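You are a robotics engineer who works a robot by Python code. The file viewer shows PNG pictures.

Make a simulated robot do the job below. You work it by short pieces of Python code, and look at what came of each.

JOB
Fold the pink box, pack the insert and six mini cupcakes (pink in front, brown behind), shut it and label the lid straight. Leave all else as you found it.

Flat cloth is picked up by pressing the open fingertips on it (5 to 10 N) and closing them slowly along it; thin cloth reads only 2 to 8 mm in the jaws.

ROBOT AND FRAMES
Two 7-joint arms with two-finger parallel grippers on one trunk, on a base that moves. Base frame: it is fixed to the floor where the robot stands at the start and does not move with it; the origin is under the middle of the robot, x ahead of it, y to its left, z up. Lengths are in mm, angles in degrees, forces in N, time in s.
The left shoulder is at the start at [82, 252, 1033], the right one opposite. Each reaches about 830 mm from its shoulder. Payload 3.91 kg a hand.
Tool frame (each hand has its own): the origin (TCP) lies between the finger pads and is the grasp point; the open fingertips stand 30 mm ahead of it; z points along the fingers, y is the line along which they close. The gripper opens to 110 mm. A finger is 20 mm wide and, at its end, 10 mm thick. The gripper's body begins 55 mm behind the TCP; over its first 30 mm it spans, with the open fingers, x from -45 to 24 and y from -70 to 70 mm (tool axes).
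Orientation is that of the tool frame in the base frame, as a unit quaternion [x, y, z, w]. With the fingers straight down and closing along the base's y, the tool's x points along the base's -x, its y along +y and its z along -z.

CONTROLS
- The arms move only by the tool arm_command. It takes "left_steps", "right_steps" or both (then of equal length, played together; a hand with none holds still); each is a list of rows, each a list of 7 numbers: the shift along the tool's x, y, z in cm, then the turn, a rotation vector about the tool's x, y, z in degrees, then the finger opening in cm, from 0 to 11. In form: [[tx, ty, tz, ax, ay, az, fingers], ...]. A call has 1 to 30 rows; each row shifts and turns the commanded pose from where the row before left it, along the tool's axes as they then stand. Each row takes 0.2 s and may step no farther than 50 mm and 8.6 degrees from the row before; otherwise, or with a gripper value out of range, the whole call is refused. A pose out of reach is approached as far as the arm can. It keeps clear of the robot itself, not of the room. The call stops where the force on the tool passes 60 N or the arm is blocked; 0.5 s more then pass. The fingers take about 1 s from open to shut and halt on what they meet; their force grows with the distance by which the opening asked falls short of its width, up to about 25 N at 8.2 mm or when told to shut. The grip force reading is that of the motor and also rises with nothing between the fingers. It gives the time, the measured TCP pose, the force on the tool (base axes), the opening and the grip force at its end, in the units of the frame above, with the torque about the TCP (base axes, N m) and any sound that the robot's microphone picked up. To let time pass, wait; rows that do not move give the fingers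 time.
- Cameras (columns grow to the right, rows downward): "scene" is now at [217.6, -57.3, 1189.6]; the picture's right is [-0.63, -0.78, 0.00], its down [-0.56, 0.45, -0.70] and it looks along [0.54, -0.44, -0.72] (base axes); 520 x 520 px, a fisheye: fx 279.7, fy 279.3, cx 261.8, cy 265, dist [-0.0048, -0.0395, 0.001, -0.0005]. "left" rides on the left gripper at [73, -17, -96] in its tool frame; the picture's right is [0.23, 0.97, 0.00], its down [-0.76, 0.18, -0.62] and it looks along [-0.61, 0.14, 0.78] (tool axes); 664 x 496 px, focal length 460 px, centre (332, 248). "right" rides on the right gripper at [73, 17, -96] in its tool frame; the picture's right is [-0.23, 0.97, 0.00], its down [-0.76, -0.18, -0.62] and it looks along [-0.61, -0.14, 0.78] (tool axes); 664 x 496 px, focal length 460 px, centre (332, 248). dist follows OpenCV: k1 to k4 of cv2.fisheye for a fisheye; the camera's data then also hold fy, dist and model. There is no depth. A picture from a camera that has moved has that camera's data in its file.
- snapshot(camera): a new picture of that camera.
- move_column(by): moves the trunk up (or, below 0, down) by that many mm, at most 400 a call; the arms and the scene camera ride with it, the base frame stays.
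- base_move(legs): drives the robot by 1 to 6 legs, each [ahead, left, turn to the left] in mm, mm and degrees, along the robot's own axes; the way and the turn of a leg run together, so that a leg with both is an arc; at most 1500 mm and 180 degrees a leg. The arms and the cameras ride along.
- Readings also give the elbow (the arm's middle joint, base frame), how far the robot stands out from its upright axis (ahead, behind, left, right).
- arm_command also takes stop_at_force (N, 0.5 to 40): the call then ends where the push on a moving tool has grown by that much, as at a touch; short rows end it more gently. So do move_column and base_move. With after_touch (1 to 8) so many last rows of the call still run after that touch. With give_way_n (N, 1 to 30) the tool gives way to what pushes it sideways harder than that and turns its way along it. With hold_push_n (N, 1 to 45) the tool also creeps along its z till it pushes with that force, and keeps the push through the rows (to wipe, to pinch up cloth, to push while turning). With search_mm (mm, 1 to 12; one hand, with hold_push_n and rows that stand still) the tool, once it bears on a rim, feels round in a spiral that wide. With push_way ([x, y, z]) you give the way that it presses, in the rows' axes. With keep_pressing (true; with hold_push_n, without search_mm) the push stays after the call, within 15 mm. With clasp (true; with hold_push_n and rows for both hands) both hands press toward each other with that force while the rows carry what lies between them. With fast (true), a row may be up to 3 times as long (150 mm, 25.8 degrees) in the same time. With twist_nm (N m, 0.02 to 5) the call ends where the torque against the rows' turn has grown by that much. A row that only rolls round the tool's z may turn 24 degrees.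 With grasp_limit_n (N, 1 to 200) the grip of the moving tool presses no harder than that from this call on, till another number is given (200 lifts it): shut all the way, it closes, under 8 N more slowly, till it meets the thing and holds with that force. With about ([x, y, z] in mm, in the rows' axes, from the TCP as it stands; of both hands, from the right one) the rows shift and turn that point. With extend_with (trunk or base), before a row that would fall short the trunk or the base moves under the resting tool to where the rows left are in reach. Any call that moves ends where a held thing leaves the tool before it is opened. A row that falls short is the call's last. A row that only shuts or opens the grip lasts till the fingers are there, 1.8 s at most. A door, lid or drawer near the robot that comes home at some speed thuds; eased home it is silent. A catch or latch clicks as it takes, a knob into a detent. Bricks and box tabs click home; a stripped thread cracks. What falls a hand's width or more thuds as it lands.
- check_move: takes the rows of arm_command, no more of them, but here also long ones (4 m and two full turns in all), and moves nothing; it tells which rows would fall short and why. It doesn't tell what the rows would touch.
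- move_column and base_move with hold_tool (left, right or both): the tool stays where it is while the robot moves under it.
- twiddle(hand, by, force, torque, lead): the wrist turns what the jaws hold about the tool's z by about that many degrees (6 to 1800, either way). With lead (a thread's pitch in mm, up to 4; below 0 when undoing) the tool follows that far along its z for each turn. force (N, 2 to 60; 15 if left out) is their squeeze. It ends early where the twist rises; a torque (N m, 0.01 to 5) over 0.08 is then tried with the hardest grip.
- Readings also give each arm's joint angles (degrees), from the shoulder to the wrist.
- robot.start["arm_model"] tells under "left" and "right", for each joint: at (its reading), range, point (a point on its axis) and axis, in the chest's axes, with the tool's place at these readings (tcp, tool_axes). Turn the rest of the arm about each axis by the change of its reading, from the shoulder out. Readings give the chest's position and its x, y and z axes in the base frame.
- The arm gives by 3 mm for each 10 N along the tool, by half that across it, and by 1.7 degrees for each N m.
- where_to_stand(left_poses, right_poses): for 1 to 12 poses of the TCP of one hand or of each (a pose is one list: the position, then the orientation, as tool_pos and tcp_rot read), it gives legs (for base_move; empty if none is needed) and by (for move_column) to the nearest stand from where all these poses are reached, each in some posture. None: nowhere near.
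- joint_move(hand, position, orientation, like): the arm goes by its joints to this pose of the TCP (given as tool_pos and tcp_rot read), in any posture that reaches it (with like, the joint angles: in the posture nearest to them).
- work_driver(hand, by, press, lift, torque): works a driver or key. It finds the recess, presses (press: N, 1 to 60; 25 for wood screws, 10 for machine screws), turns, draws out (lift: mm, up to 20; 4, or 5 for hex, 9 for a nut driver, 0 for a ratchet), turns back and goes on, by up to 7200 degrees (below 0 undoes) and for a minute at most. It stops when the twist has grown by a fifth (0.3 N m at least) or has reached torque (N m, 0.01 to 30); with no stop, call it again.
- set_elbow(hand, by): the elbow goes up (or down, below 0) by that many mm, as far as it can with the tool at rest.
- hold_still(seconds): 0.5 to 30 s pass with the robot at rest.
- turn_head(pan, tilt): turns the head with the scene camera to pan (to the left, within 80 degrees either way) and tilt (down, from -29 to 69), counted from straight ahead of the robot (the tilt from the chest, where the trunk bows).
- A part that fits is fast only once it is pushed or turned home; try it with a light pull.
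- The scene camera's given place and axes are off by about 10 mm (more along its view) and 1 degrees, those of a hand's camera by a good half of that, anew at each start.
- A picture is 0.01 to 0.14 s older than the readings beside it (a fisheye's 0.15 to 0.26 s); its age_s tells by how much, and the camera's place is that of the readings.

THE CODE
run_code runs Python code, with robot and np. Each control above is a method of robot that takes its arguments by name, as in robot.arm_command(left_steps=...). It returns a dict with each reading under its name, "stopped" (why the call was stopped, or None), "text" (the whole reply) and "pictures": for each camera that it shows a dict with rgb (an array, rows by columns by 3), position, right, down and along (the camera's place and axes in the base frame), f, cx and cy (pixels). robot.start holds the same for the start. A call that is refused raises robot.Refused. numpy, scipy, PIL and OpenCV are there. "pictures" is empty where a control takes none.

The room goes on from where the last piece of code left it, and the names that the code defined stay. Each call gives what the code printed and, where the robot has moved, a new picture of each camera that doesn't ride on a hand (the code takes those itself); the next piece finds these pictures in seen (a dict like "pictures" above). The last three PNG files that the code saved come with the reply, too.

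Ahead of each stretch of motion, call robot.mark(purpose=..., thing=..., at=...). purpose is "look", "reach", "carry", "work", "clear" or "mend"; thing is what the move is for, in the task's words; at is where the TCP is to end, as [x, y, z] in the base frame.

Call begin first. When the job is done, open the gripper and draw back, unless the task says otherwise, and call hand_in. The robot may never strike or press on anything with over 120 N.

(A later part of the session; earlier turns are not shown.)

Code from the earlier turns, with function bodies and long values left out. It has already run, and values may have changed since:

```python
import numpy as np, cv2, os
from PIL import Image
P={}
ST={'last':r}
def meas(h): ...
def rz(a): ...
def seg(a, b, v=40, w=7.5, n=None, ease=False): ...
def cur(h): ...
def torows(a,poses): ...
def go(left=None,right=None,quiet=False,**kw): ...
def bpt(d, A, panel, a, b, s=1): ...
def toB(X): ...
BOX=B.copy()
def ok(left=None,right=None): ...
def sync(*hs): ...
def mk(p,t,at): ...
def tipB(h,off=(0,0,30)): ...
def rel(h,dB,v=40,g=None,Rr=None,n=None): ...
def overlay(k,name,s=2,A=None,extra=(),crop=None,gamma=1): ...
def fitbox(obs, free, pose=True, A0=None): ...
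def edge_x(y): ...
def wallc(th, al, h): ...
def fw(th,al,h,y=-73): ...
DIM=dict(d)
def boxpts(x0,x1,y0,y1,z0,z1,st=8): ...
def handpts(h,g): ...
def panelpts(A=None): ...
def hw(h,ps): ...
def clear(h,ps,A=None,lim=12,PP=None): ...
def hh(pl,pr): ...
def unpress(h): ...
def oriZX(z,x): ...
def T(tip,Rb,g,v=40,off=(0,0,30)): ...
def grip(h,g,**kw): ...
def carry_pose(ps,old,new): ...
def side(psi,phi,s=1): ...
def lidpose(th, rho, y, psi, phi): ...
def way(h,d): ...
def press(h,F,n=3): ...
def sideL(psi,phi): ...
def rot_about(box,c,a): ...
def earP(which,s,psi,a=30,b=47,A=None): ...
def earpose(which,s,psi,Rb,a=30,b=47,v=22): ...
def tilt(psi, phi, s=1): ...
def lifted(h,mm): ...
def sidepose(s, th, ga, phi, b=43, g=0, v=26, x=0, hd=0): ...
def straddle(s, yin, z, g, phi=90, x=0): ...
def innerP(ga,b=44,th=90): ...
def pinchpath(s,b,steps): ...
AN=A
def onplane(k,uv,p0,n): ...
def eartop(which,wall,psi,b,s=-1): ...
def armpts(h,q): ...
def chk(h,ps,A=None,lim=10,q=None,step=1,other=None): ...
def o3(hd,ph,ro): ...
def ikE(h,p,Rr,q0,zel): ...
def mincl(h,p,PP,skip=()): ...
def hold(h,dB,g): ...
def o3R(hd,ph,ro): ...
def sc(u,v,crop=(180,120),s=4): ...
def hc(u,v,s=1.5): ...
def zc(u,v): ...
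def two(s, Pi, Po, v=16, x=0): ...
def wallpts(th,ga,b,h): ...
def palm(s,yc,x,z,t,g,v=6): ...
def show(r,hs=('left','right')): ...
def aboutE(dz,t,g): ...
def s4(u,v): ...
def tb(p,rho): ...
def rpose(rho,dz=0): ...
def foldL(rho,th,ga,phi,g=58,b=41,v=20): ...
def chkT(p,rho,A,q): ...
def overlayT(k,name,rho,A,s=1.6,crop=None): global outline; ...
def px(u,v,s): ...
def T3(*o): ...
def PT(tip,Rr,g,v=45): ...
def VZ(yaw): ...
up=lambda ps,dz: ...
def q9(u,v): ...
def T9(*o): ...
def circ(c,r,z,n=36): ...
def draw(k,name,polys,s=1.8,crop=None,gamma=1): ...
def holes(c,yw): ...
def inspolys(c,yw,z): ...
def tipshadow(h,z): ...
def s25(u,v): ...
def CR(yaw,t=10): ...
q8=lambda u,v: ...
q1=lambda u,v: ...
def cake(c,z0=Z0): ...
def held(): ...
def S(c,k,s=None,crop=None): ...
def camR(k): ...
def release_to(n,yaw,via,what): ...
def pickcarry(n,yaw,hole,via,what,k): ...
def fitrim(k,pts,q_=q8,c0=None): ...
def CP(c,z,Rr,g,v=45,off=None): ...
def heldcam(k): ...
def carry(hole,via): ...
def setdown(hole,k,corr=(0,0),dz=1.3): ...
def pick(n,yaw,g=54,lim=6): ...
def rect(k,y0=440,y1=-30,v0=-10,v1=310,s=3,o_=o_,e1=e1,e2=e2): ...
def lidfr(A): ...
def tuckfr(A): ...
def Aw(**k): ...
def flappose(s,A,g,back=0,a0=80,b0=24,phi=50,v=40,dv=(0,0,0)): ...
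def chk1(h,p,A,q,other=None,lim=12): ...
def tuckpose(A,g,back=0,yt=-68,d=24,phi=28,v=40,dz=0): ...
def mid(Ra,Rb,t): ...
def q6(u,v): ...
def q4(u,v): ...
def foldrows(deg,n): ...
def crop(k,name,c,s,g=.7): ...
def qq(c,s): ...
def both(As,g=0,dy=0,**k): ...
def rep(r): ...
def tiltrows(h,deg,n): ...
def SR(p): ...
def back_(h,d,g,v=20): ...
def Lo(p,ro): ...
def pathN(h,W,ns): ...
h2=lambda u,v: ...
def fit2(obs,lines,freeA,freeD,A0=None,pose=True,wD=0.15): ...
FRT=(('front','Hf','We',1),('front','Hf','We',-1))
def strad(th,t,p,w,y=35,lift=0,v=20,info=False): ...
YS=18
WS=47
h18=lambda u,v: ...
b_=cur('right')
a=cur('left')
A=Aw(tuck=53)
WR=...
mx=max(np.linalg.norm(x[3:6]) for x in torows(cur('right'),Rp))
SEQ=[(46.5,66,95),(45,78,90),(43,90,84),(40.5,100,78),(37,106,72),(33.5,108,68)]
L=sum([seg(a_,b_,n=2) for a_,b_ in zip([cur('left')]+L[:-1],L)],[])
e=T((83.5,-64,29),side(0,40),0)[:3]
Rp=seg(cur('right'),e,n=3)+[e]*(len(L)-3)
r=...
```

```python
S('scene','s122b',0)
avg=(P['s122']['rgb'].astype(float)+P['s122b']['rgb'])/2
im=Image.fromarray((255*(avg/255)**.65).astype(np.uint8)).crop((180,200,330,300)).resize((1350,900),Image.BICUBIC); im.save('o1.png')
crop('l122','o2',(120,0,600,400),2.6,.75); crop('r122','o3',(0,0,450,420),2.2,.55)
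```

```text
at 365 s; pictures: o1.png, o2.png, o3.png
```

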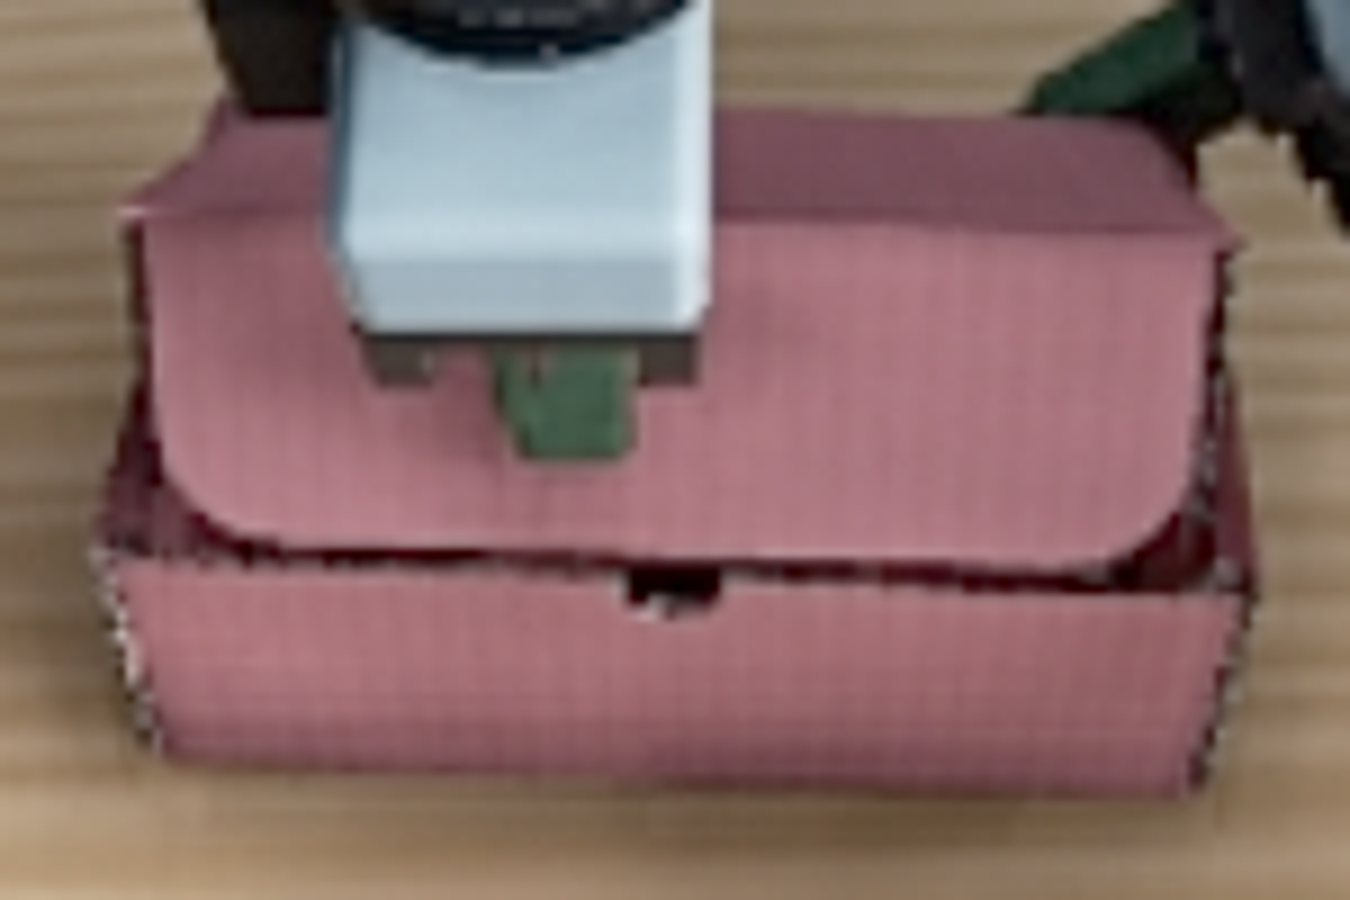

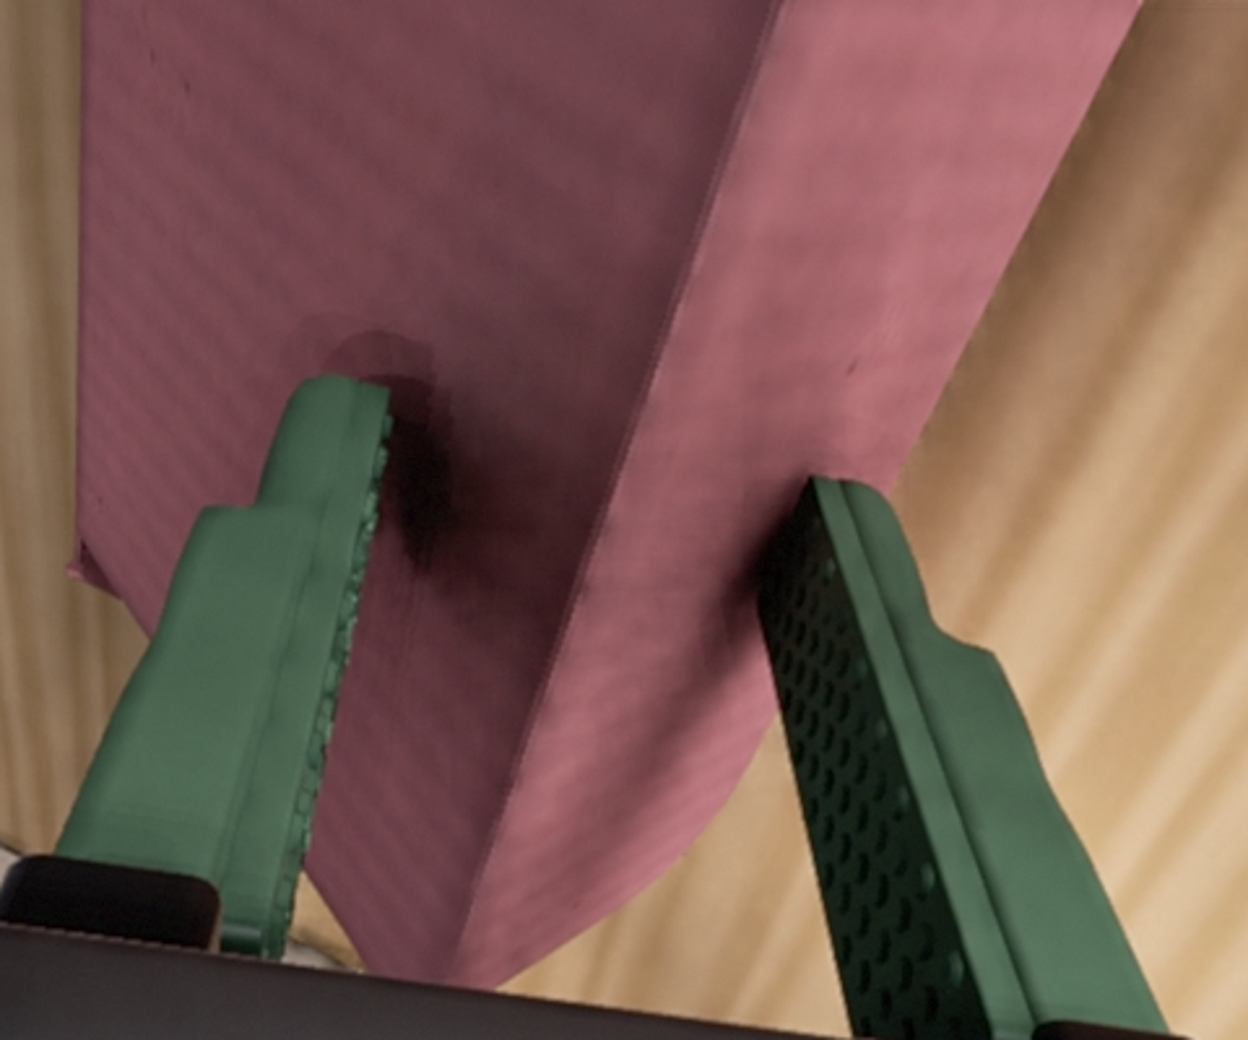

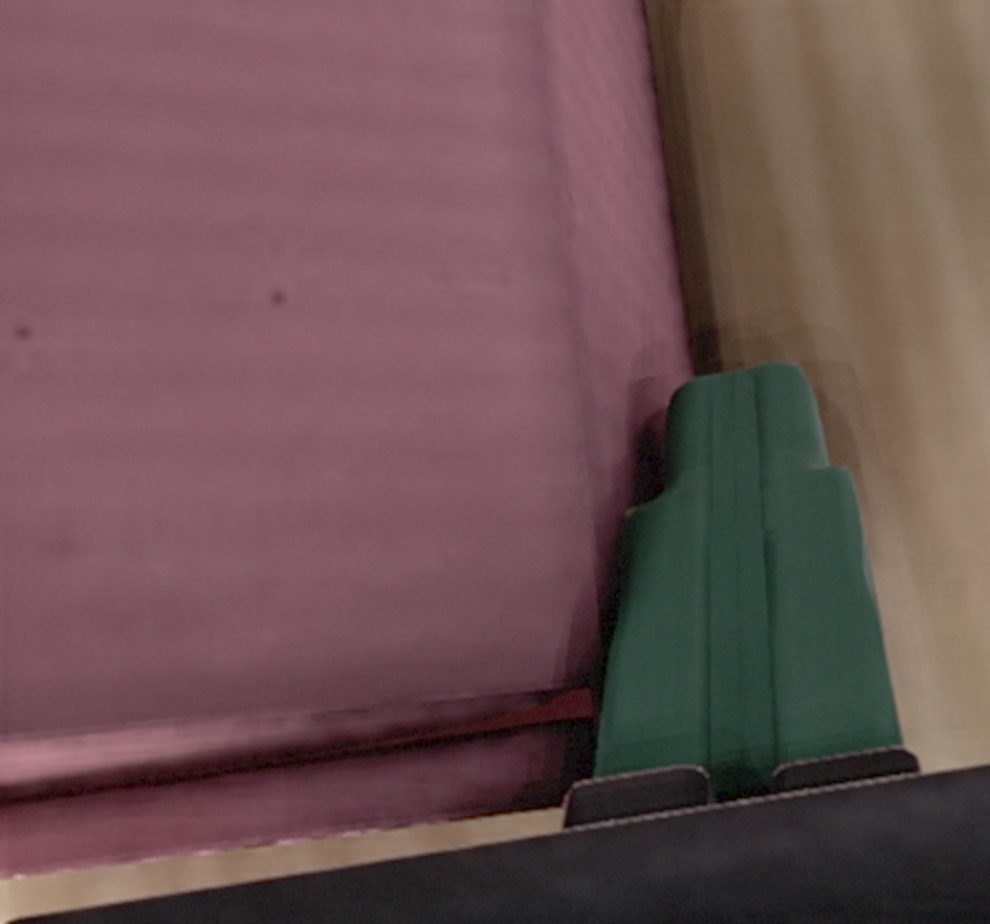

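```python
_bpt=bpt
def bpt(d,A,panel,a,b,s=1):
    if panel in('tuckO','lidO'):
        t=np.radians(A['back']+A['lid']+(A['tuck'] if panel=='tuckO' else 0))
        return _bpt(d,A,panel[:-1],a,b,s)+1.5*np.array([np.sin(t),0,-np.cos(t)])
    if panel=='xyz': return np.array([a[0],s*b,a[1]])
    return _bpt(d,A,panel,a,b,s)
qs=qq((180,200),9); ql_=qq((120,0),2.6); qr=qq((0,0),2.2)
obs=[('s122',qs(95,552),'out','-Do','Ho',1),('s122',qs(1252,590),'out','-Do','Ho',-1),('s122',qs(150,755),'out','-Do',0,1),('s122',qs(1205,795),'out','-Do',0,-1),
     ('s122',qs(122,213),'lidO','Ld+1','Lw+1',1),('s122',qs(1240,243),'lidO','Ld+1','Lw+1',-1),('s122',qs(672,558),'tuckO','Lt',0,1),('s122',qs(672,572),'front','Hf',0,1),
     ('l122',ql_(70,570),'out','Do','Ho',1)]
CREO=(('tuckO',0,'Lw',1),('tuckO',0,'Lw',-1)); TTO=(('tuckO','Lt',75,1),('tuckO','Lt',75,-1)); HO_=(('lidO',0,'Lw',1),('lidO',0,'Lw',-1)); BB=(('xyz',(68.9,-1.5),105,1),('xyz',(68.9,-1.5),105,-1))
lines=[('l122',ql_(778,5),*CREO),('l122',ql_(455,980),*CREO),('l122',ql_(1138,5),*TTO),('l122',ql_(900,475),*TTO),('l122',ql_(83,10),*HO_),('l122',ql_(78,520),*HO_),
       ('r122',qr(642,5),*BB),('r122',qr(692,370),*BB),('r122',qr(10,878),('xyz',(-60,68),109.6,-1),('xyz',(60,68),109.6,-1))]
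b,A,D=fit2(obs,lines,['lid','tuck'],['Lt'],wD=.3)
BOX[[0,1,3]]=b; AN.update(A); DIM['Lt']=D['Lt']
print('tip outer',bpt(DIM,AN,'tuckO',DIM['Lt'],0),'crease',tuckfr(AN)[0],'front wall top',bpt(DIM,AN,'front',DIM['Hf'],0))
p,Rm=meas('left'); w=ST['last']['left_gripper_width']
o,e,nn=tuckfr(AN); o1,e1,n1=lidfr(AN)
for sgn in (1,-1):
    f=toB(p+Rm.apply([0,sgn*w/2,30])); print(f,'tuck d,n',(f-o)@e,-(f-o)@nn,'lid a,n',(f-o1)@e1,-(f-o1)@n1)
print(tipB('right'))
overlay('l122','o2',1.5,gamma=.6); overlay('s122','o3',5,crop=(160,160,360,320),gamma=.8)
```

```text
pose [ 585.5 -318.3   -3.7] {'lid': 58.3, 'tuck': 97.7, 'Lt': 64.0} th 31.2 res [-0.2 -0.3  0.8 -1.1  0.5  1.8 -1.   0.5 -1.6 -2.6  1.2 -2.7 -0.3 -0.3
 -0.1  0.9  1.8  3.5 -2.5  1.4 -0.1  0.1 -0.7  0.4  3.5  3.7 -0.8]
tip outer [-71.1   0.   75.4] crease [-44.2   0.  133.5] front wall top [-68.    0.   65.8]
[-59.7  16.5 101.8] tuck d,n 35.34270629624613 1.5509325558606908 lid a,n 126.60525267748365 -35.232170947598725
[-15.9  17.8 119.4] tuck d,n 1.6858461436553593 -31.658069083258383 lid a,n 98.20123263110337 2.567745327479102
[ 81.8 -61.   27.8]
at 365 s; pictures: o2.png, o3.png
```

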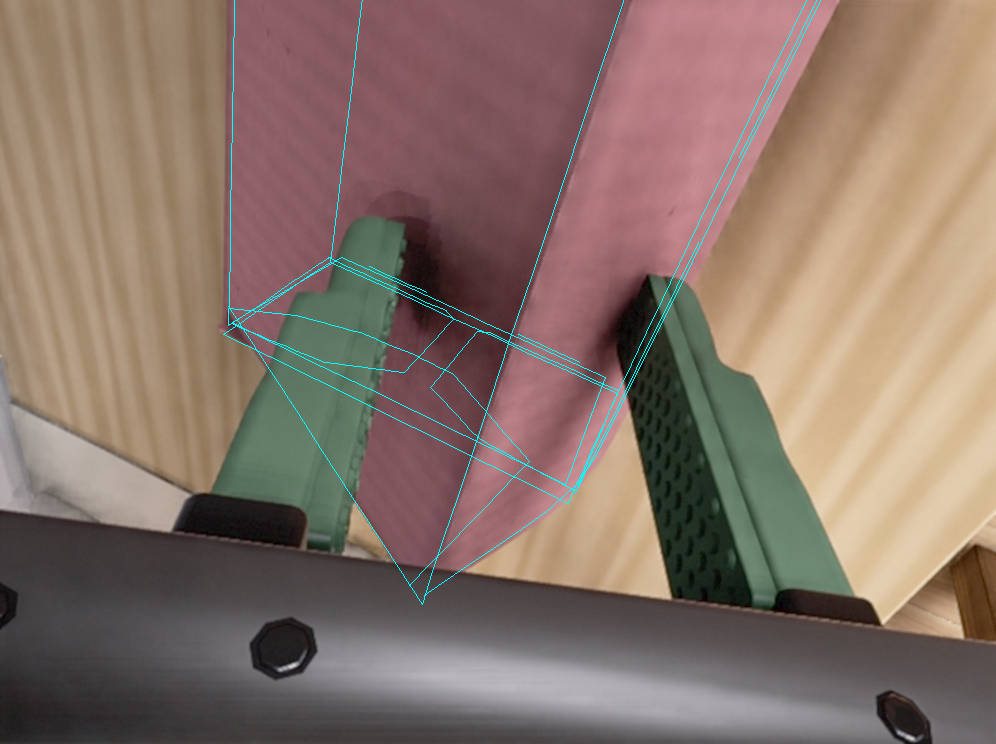

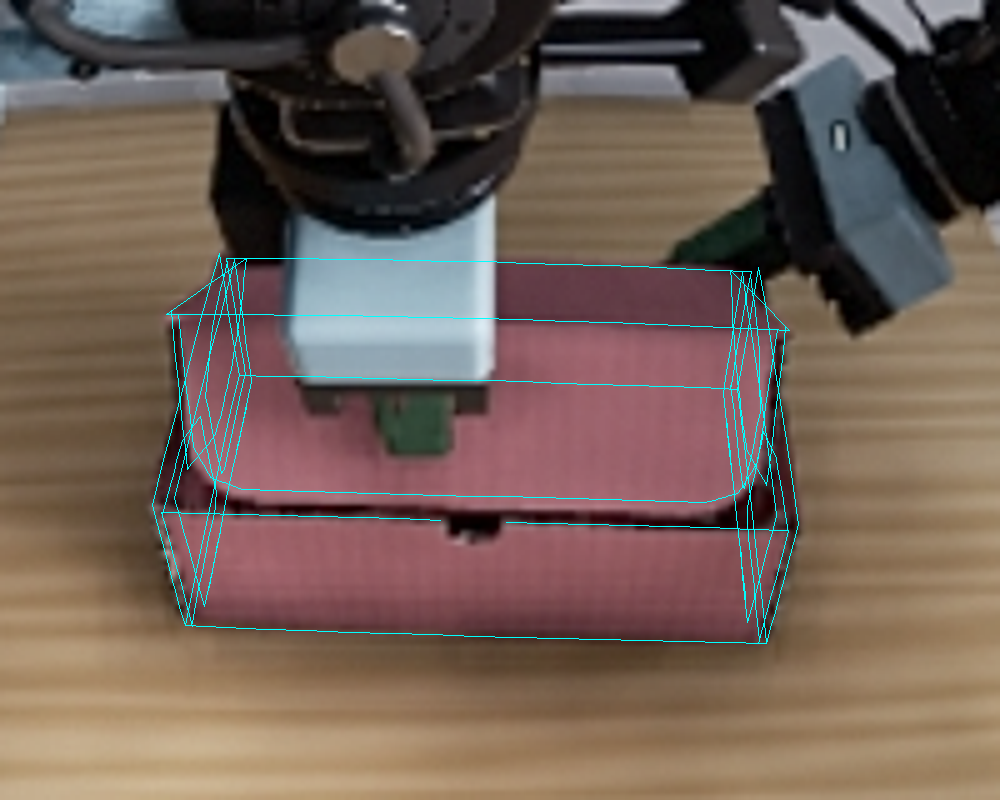

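```python
ps=rel('left',[7.5,-3.5,0.5],n=3)
r=go(left=ps,quiet=True); rep(r)
S('right','r123',0); S('scene','s123',0); S('scene','s123b',0); S('left','l123',0)
def savg(ks,name,c=(180,200,330,300),s=9):
    avg=np.mean([P[k]['rgb'].astype(float) for k in ks],0)
    im=Image.fromarray((255*(avg/255)**.65).astype(np.uint8)).crop(c); im.resize((int(im.width*s),int(im.height*s)),Image.BICUBIC).save(name+'.png')
savg(['s123','s123b'],'o1'); crop('l123','o2',(120,0,600,400),2.6,.75); crop('r123','o3',(0,0,450,420),2.2,.55)
```

```text
[-29.5  15.4 110.1] [ 82.6 -62.   28.8] F [-3.1  1.8  2.1] [ 2.7 -2.   0.8] T [-0.01, 0.11, -0.05] [0.04, 0.04, 0.0] w 47.2 0.0 None
at 366 s; pictures: scene, o1.png, o2.png, o3.png
```

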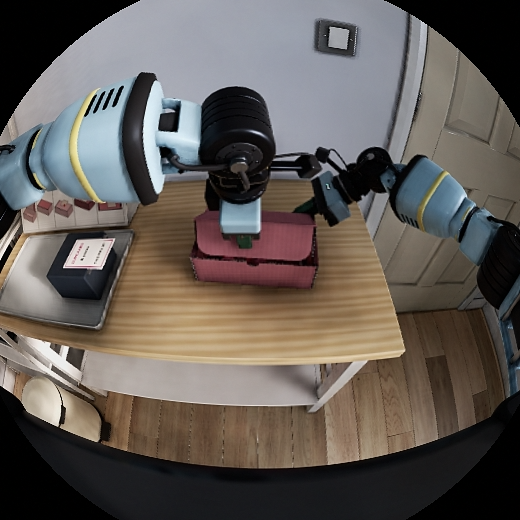

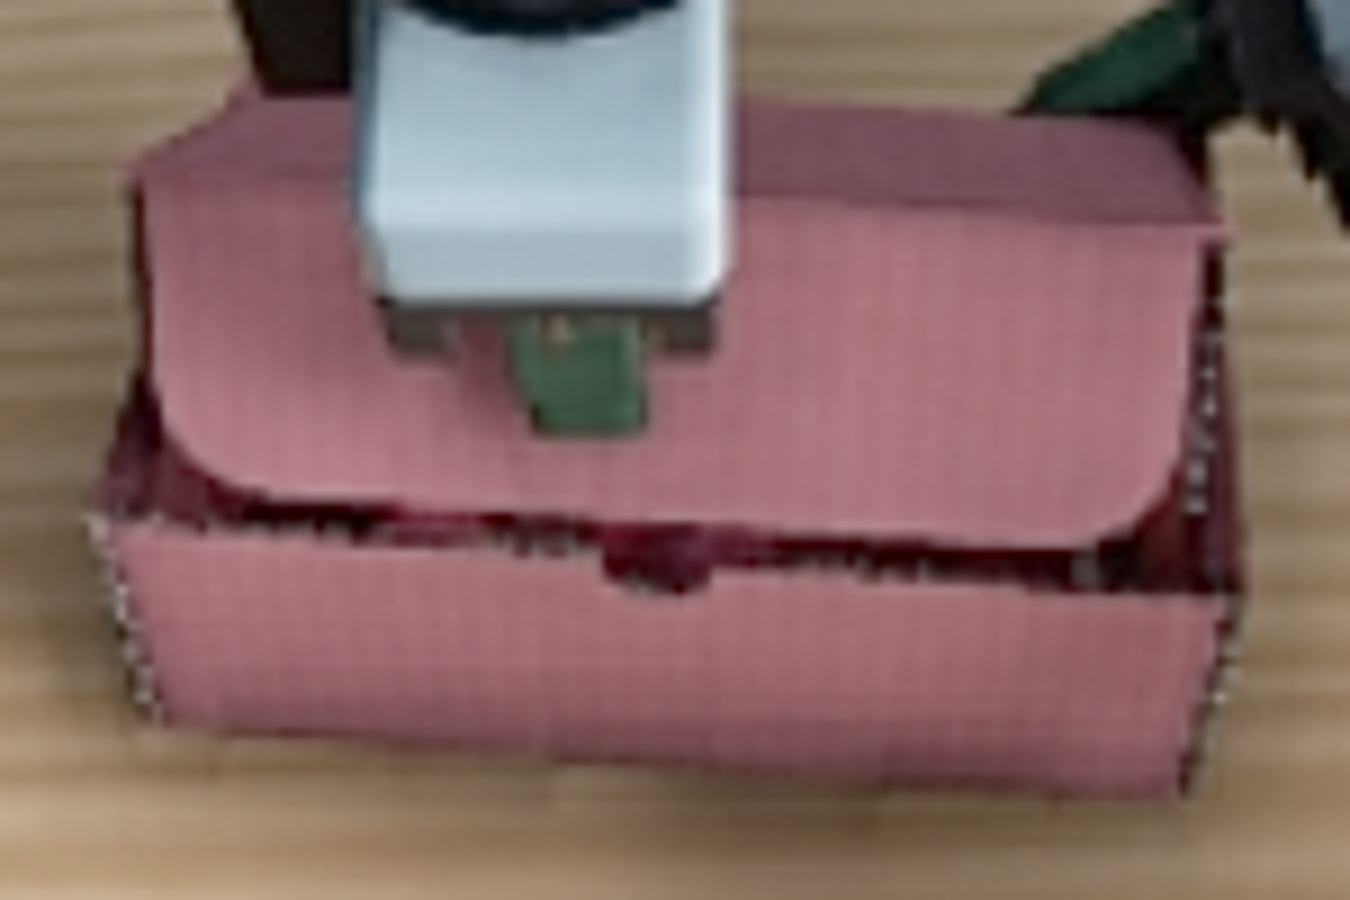

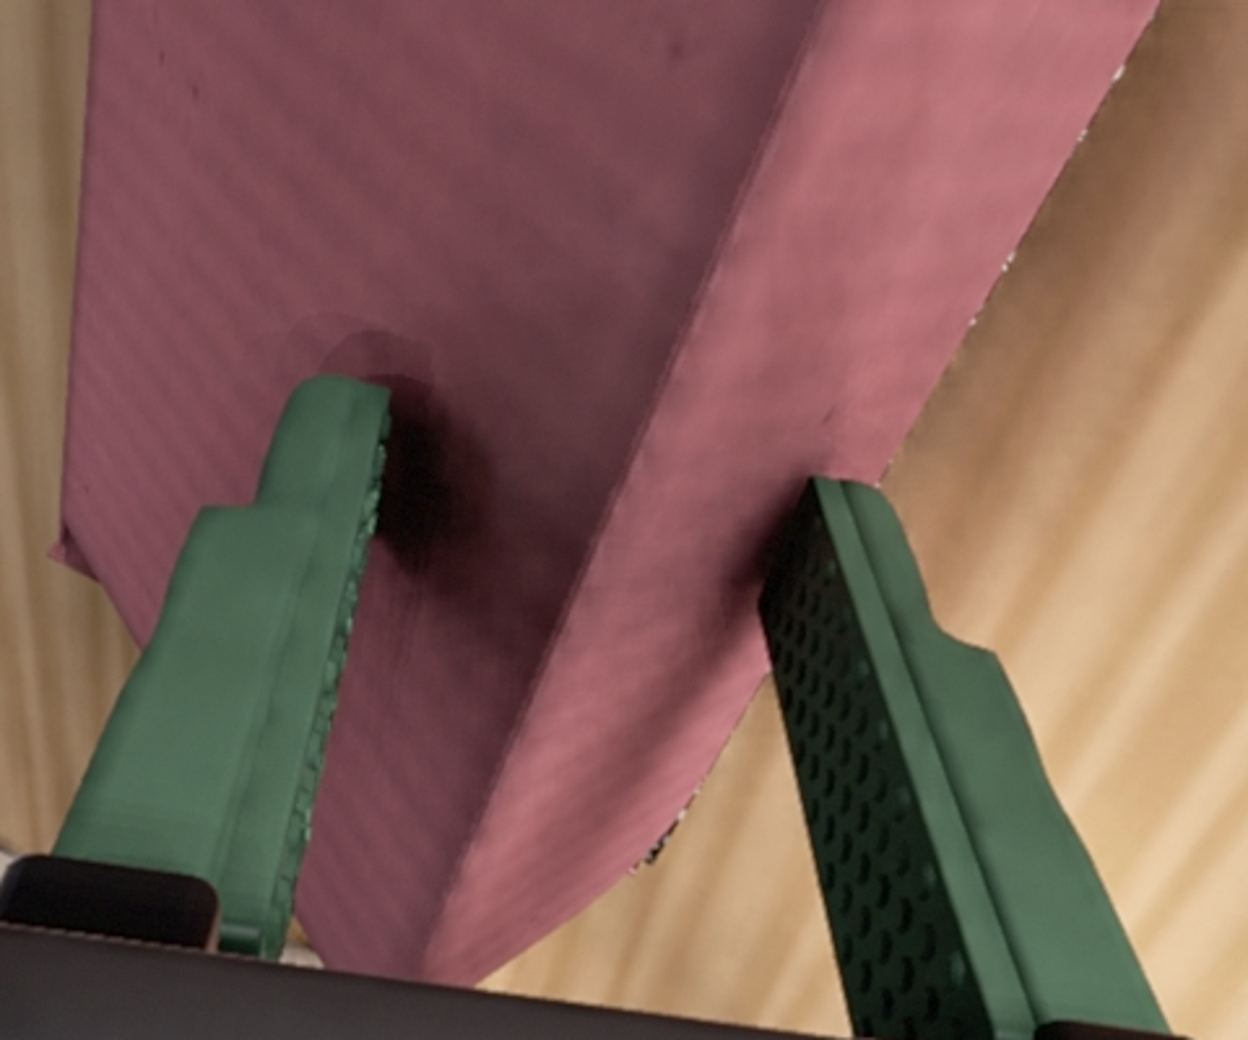

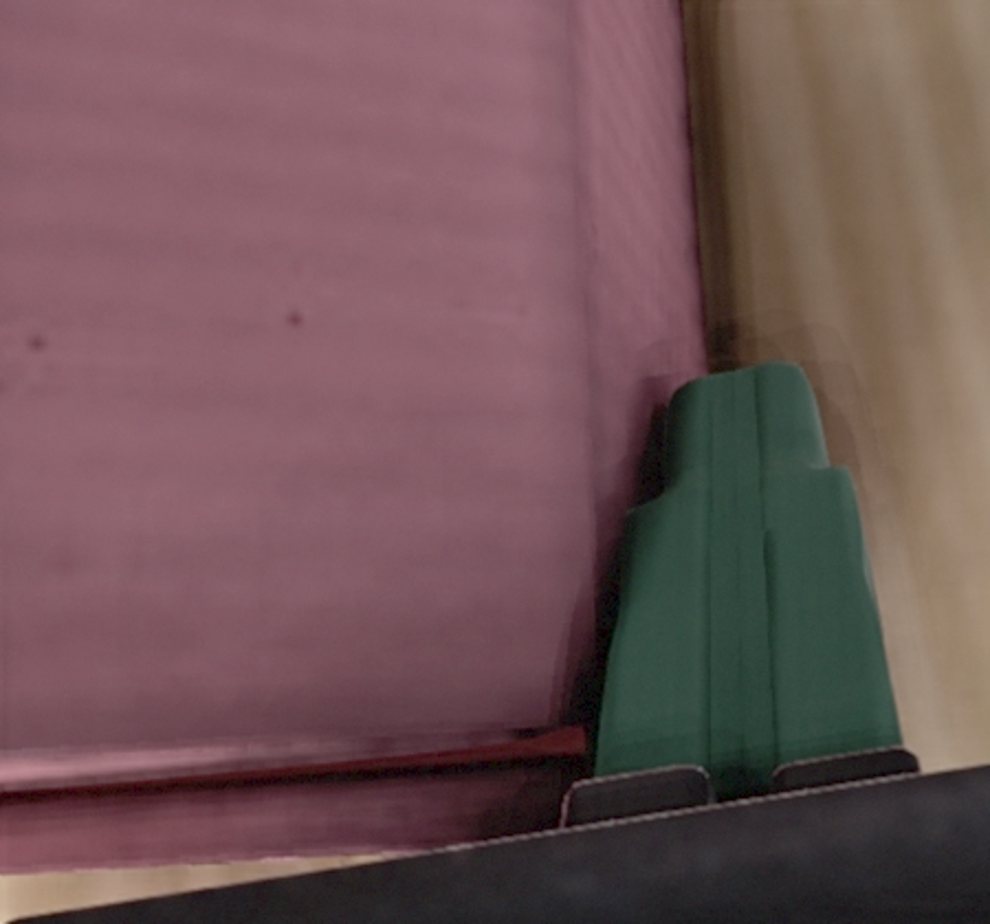

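```python
a=cur('left'); e=(a[0]+rz(-2.5).apply([-0.5,-62,0]),a[1],WS)
ps=seg(a,e,v=12); print(hh(e,cur('right')))
if ok(left=ps):
    r=go(left=ps,quiet=True); rep(r)
S('right','r124',0); S('scene','s124',0); S('scene','s124b',0); S('left','l124',0)
savg(['s124','s124b'],'o1'); crop('l124','o2',(120,0,600,400),2.6,.75); crop('r124','o3',(0,0,450,420),2.2,.55)
```

```text
60
[-29.8 -48.3 112.6] [ 82.6 -61.8  28.4] F [-4.1  1.6  3.5] [ 2.2 -1.3  0.3] T [0.07, 0.13, -0.05] [0.01, 0.02, 0.02] w 47.3 0.0 None
at 368 s; pictures: scene, o1.png, o2.png, o3.png
```

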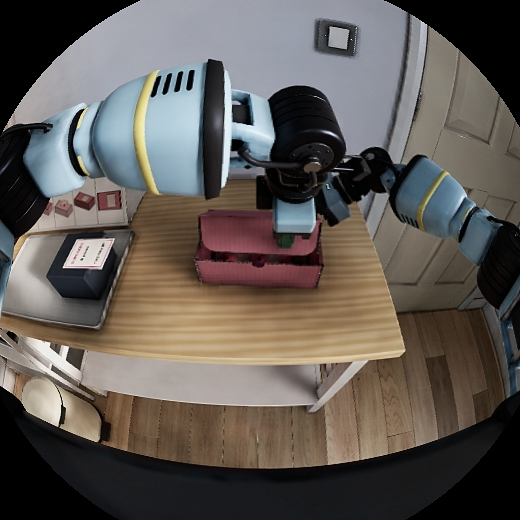

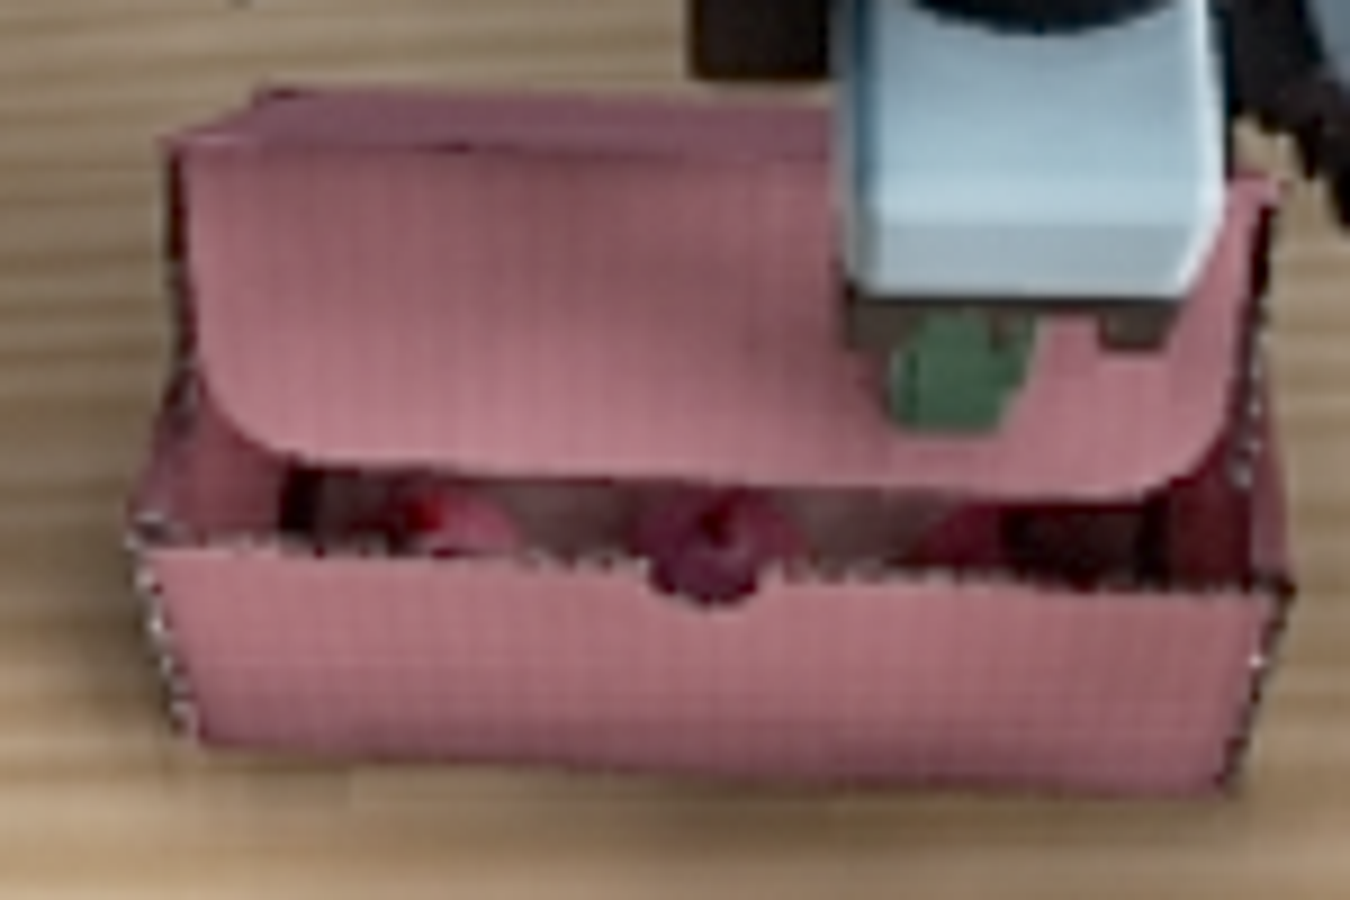

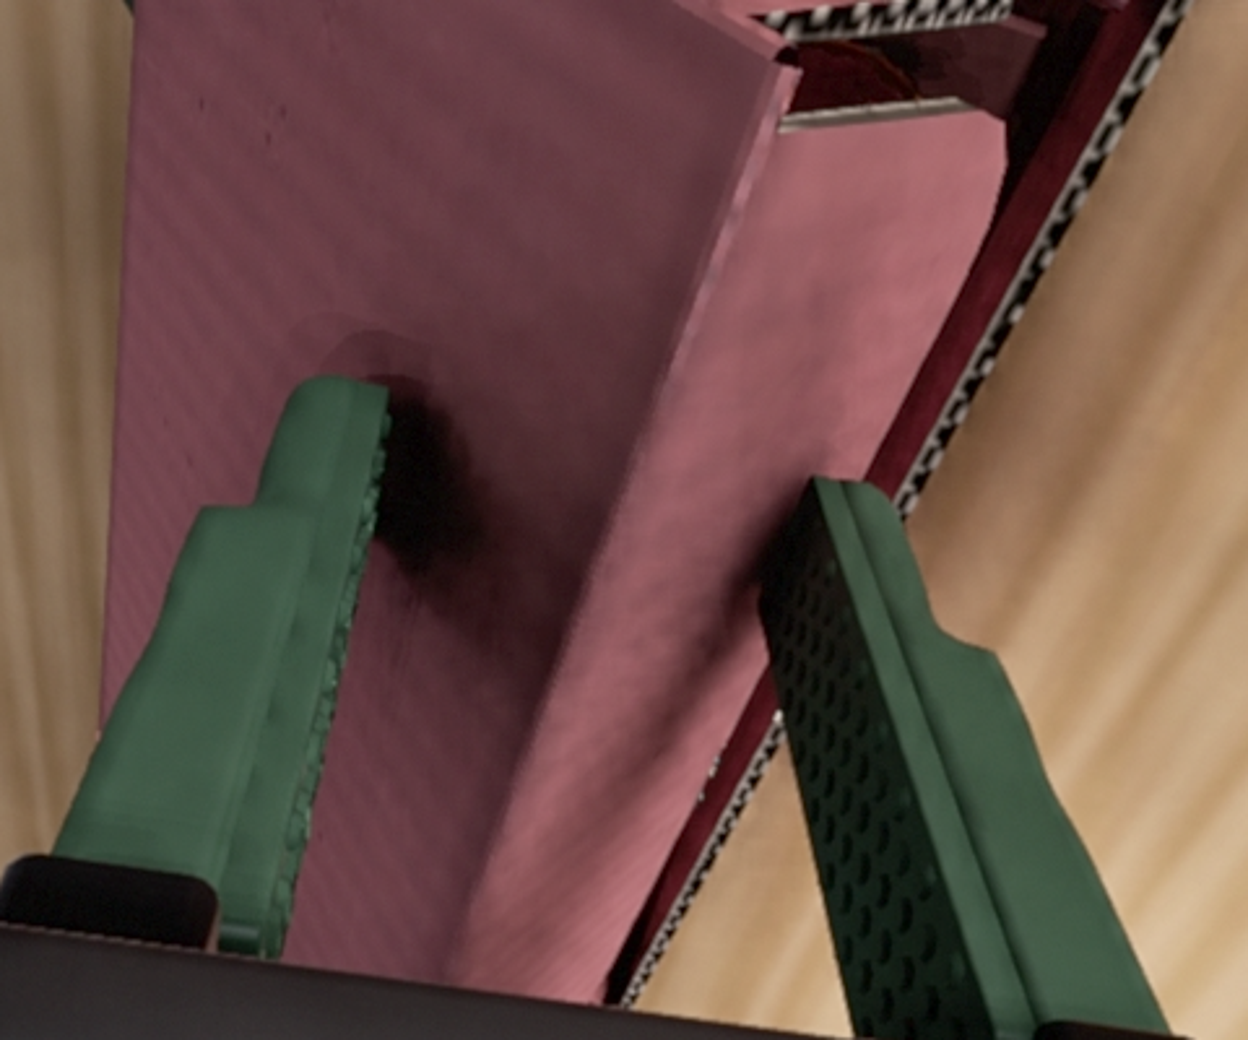

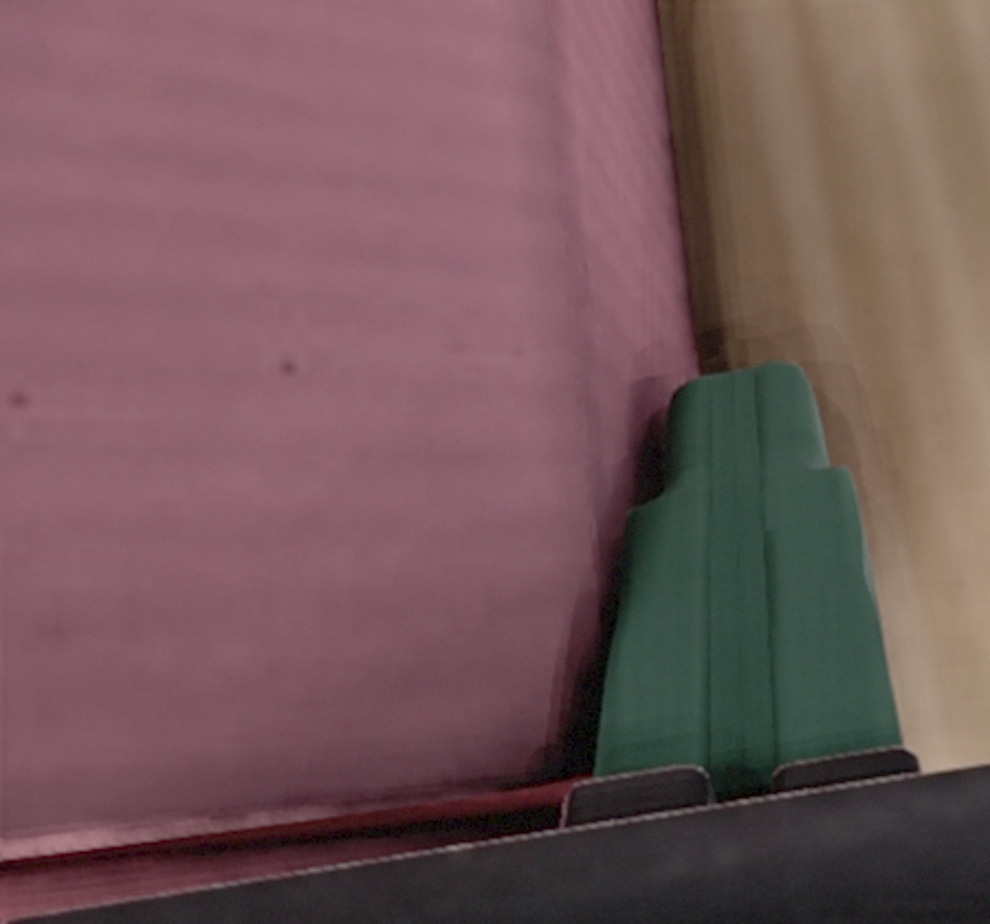

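```python
obs=[('s124',qs(135,530),'out','-Do','Ho',1),('s124',qs(1292,590),'out','-Do','Ho',-1),('s124',qs(185,738),'out','-Do',0,1),('s124',qs(1235,795),'out','-Do',0,-1),
     ('s124',qs(163,143),'lidO','Ld+1','Lw+1',1),('s124',qs(1283,186),'lidO','Ld+1','Lw+1',-1),('s124',qs(712,482),'tuckO','Lt',0,1),('s124',qs(708,565),'front','Hf',0,1),
     ('l124',ql_(780,128),'tuckO',0,93,-1)]
lines=[('l124',ql_(700,300),*CREO),('l124',ql_(452,980),*CREO),('l124',ql_(965,290),*TTO),('l124',ql_(610,975),*TTO),('l124',ql_(134,10),*HO_),('l124',ql_(103,700),*HO_),
       ('l124',ql_(1180,8),*FRT),('l124',ql_(632,998),*FRT),('r124',qr(657,5),*BB),('r124',qr(698,370),*BB)]
b,A,D=fit2(obs,lines,['lid','tuck'],['Lt'],wD=.3)
BOX[[0,1,3]]=b; AN.update(A); DIM['Lt']=D['Lt']
def state():
    print('tip outer',bpt(DIM,AN,'tuckO',DIM['Lt'],0),'crease',tuckfr(AN)[0],'front wall top',bpt(DIM,AN,'front',DIM['Hf'],0))
    p,Rm=meas('left'); w=ST['last']['left_gripper_width']; o,e,nn=tuckfr(AN); o1,e1,n1=lidfr(AN)
    for sgn in (1,-1):
        f=toB(p+Rm.apply([0,sgn*w/2,30])); print(f,'tuck d,n %.1f %.1f'%((f-o)@e,-(f-o)@nn),'lid a,n %.1f %.1f'%((f-o1)@e1,-(f-o1)@n1))
    print(tipB('left'),toB(cur('left')[0]+cur('left')[1].apply([0,0,30])),tipB('right'))
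state(); th=180-AN['back']-AN['lid']
for s_ in [(th,AN['tuck'],68),(30,108,65),(27,108,62),(24,106,60),(21,103,58)]: strad(*s_,WS,info=True)
overlay('l124','o2',1.5,gamma=.6); overlay('s124','o3',5,crop=(160,160,360,320),gamma=.8)
```

```text
pose [ 586.9 -327.6   -5.1] {'lid': 54.7, 'tuck': 106.9, 'Lt': 62.9} th 34.8 res [ 0.2  0.2  0.8 -0.8  1.   1.8  0.   0.7 -0.3 -1.7  2.4 -0.9  0.6  0.2
  0.8  0.6 -1.6  0.3 -3.9 -0.3  0.1 -0.2  0.1  2.2 -0.1 -1.2  0.8  1. ]
tip outer [-60.5   0.   81.1] crease [-39.8   0.  140.4] front wall top [-68.    0.   65.8]
[-52.8 -40.9 103.7] tuck d,n 38.9 1.1 lid a,n 119.6 -37.6
[ -9.  -38.7 121.5] tuck d,n 8.5 -35.0 lid a,n 93.8 2.0
[-30.9 -39.8 112.6] [-28.6 -38.5 110.4] [ 81.8 -50.6  28.4]
(np.float64(34.81194527845596), np.float64(106.89707573010443), 68) M [-31.4 112.5] d1 36 d2 39 tucktip [-58.  83.]
(30, 108, 65) M [-33.8 103.9] d1 37 d2 38 tucktip [-58.  73.]
(27, 108, 62) M [-35.6  98.5] d1 37 d2 38 tucktip [-58.  66.]
(24, 106, 60) M [-38.1  93.9] d1 37 d2 38 tucktip [-60.  60.]
(21, 103, 58) M [-41.   89.2] d1 35 d2 37 tucktip [-63.  53.]
at 368 s; pictures: o2.png, o3.png
```

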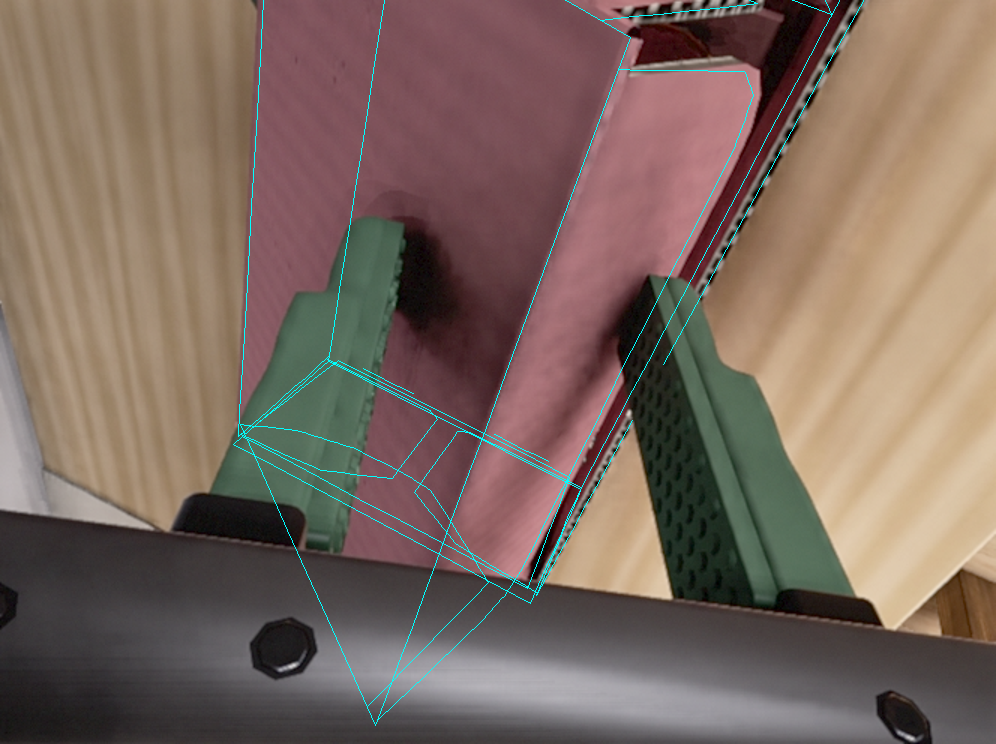

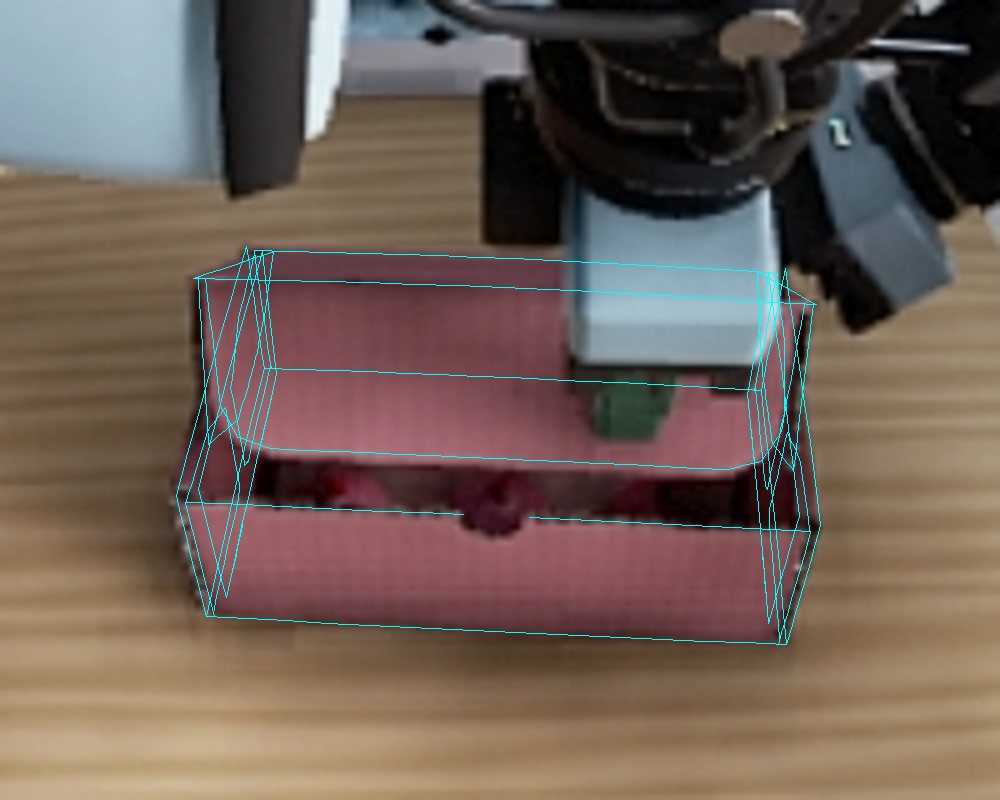

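```python
YS=-39
ref=strad(th,AN['tuck'],68,WS,y=YS); a=cur('left'); offp=(a[0]-ref[0])*np.array([.8,1,.5])
L=[]
for s_ in [(32.3,108,66.5),(30,108.5,65),(27.5,108.5,63),(25,107.5,61),(22.5,105,59)]:
    p=strad(*s_,WS,y=YS); L.append((p[0]+offp,p[1],WS))
print(offp,clear('left',L[-1],A=Aw(th=22.5,tuck=105),lim=10))
if ok(left=L):
    r=go(left=L,quiet=True); rep(r)
AN.update(Aw(th=22.5,tuck=103))
S('scene','s125',0); S('scene','s125b',0); S('left','l125',0); S('right','r125',0)
savg(['s125','s125b'],'o1'); crop('l125','o2',(120,0,600,400),2.6,.75)
```

```text
[ 2.3 -0.4 -1. ] {'fing-frontR': 8, 'fing-lidR': 3, 'fing-tuckR': 1, 'zmin': {'fing': 73, 'body': 127, 'cam': 185}}
[-37.1 -40.8  91.6] [ 81.  -51.1  27.5] F [0.2 0.4 3.3] [ 2.9 -0.7  1.2] T [0.02, -0.07, -0.05] [0.03, -0.01, -0.03] w 48.6 0.0 None
at 370 s; pictures: scene, o1.png, o2.png
```

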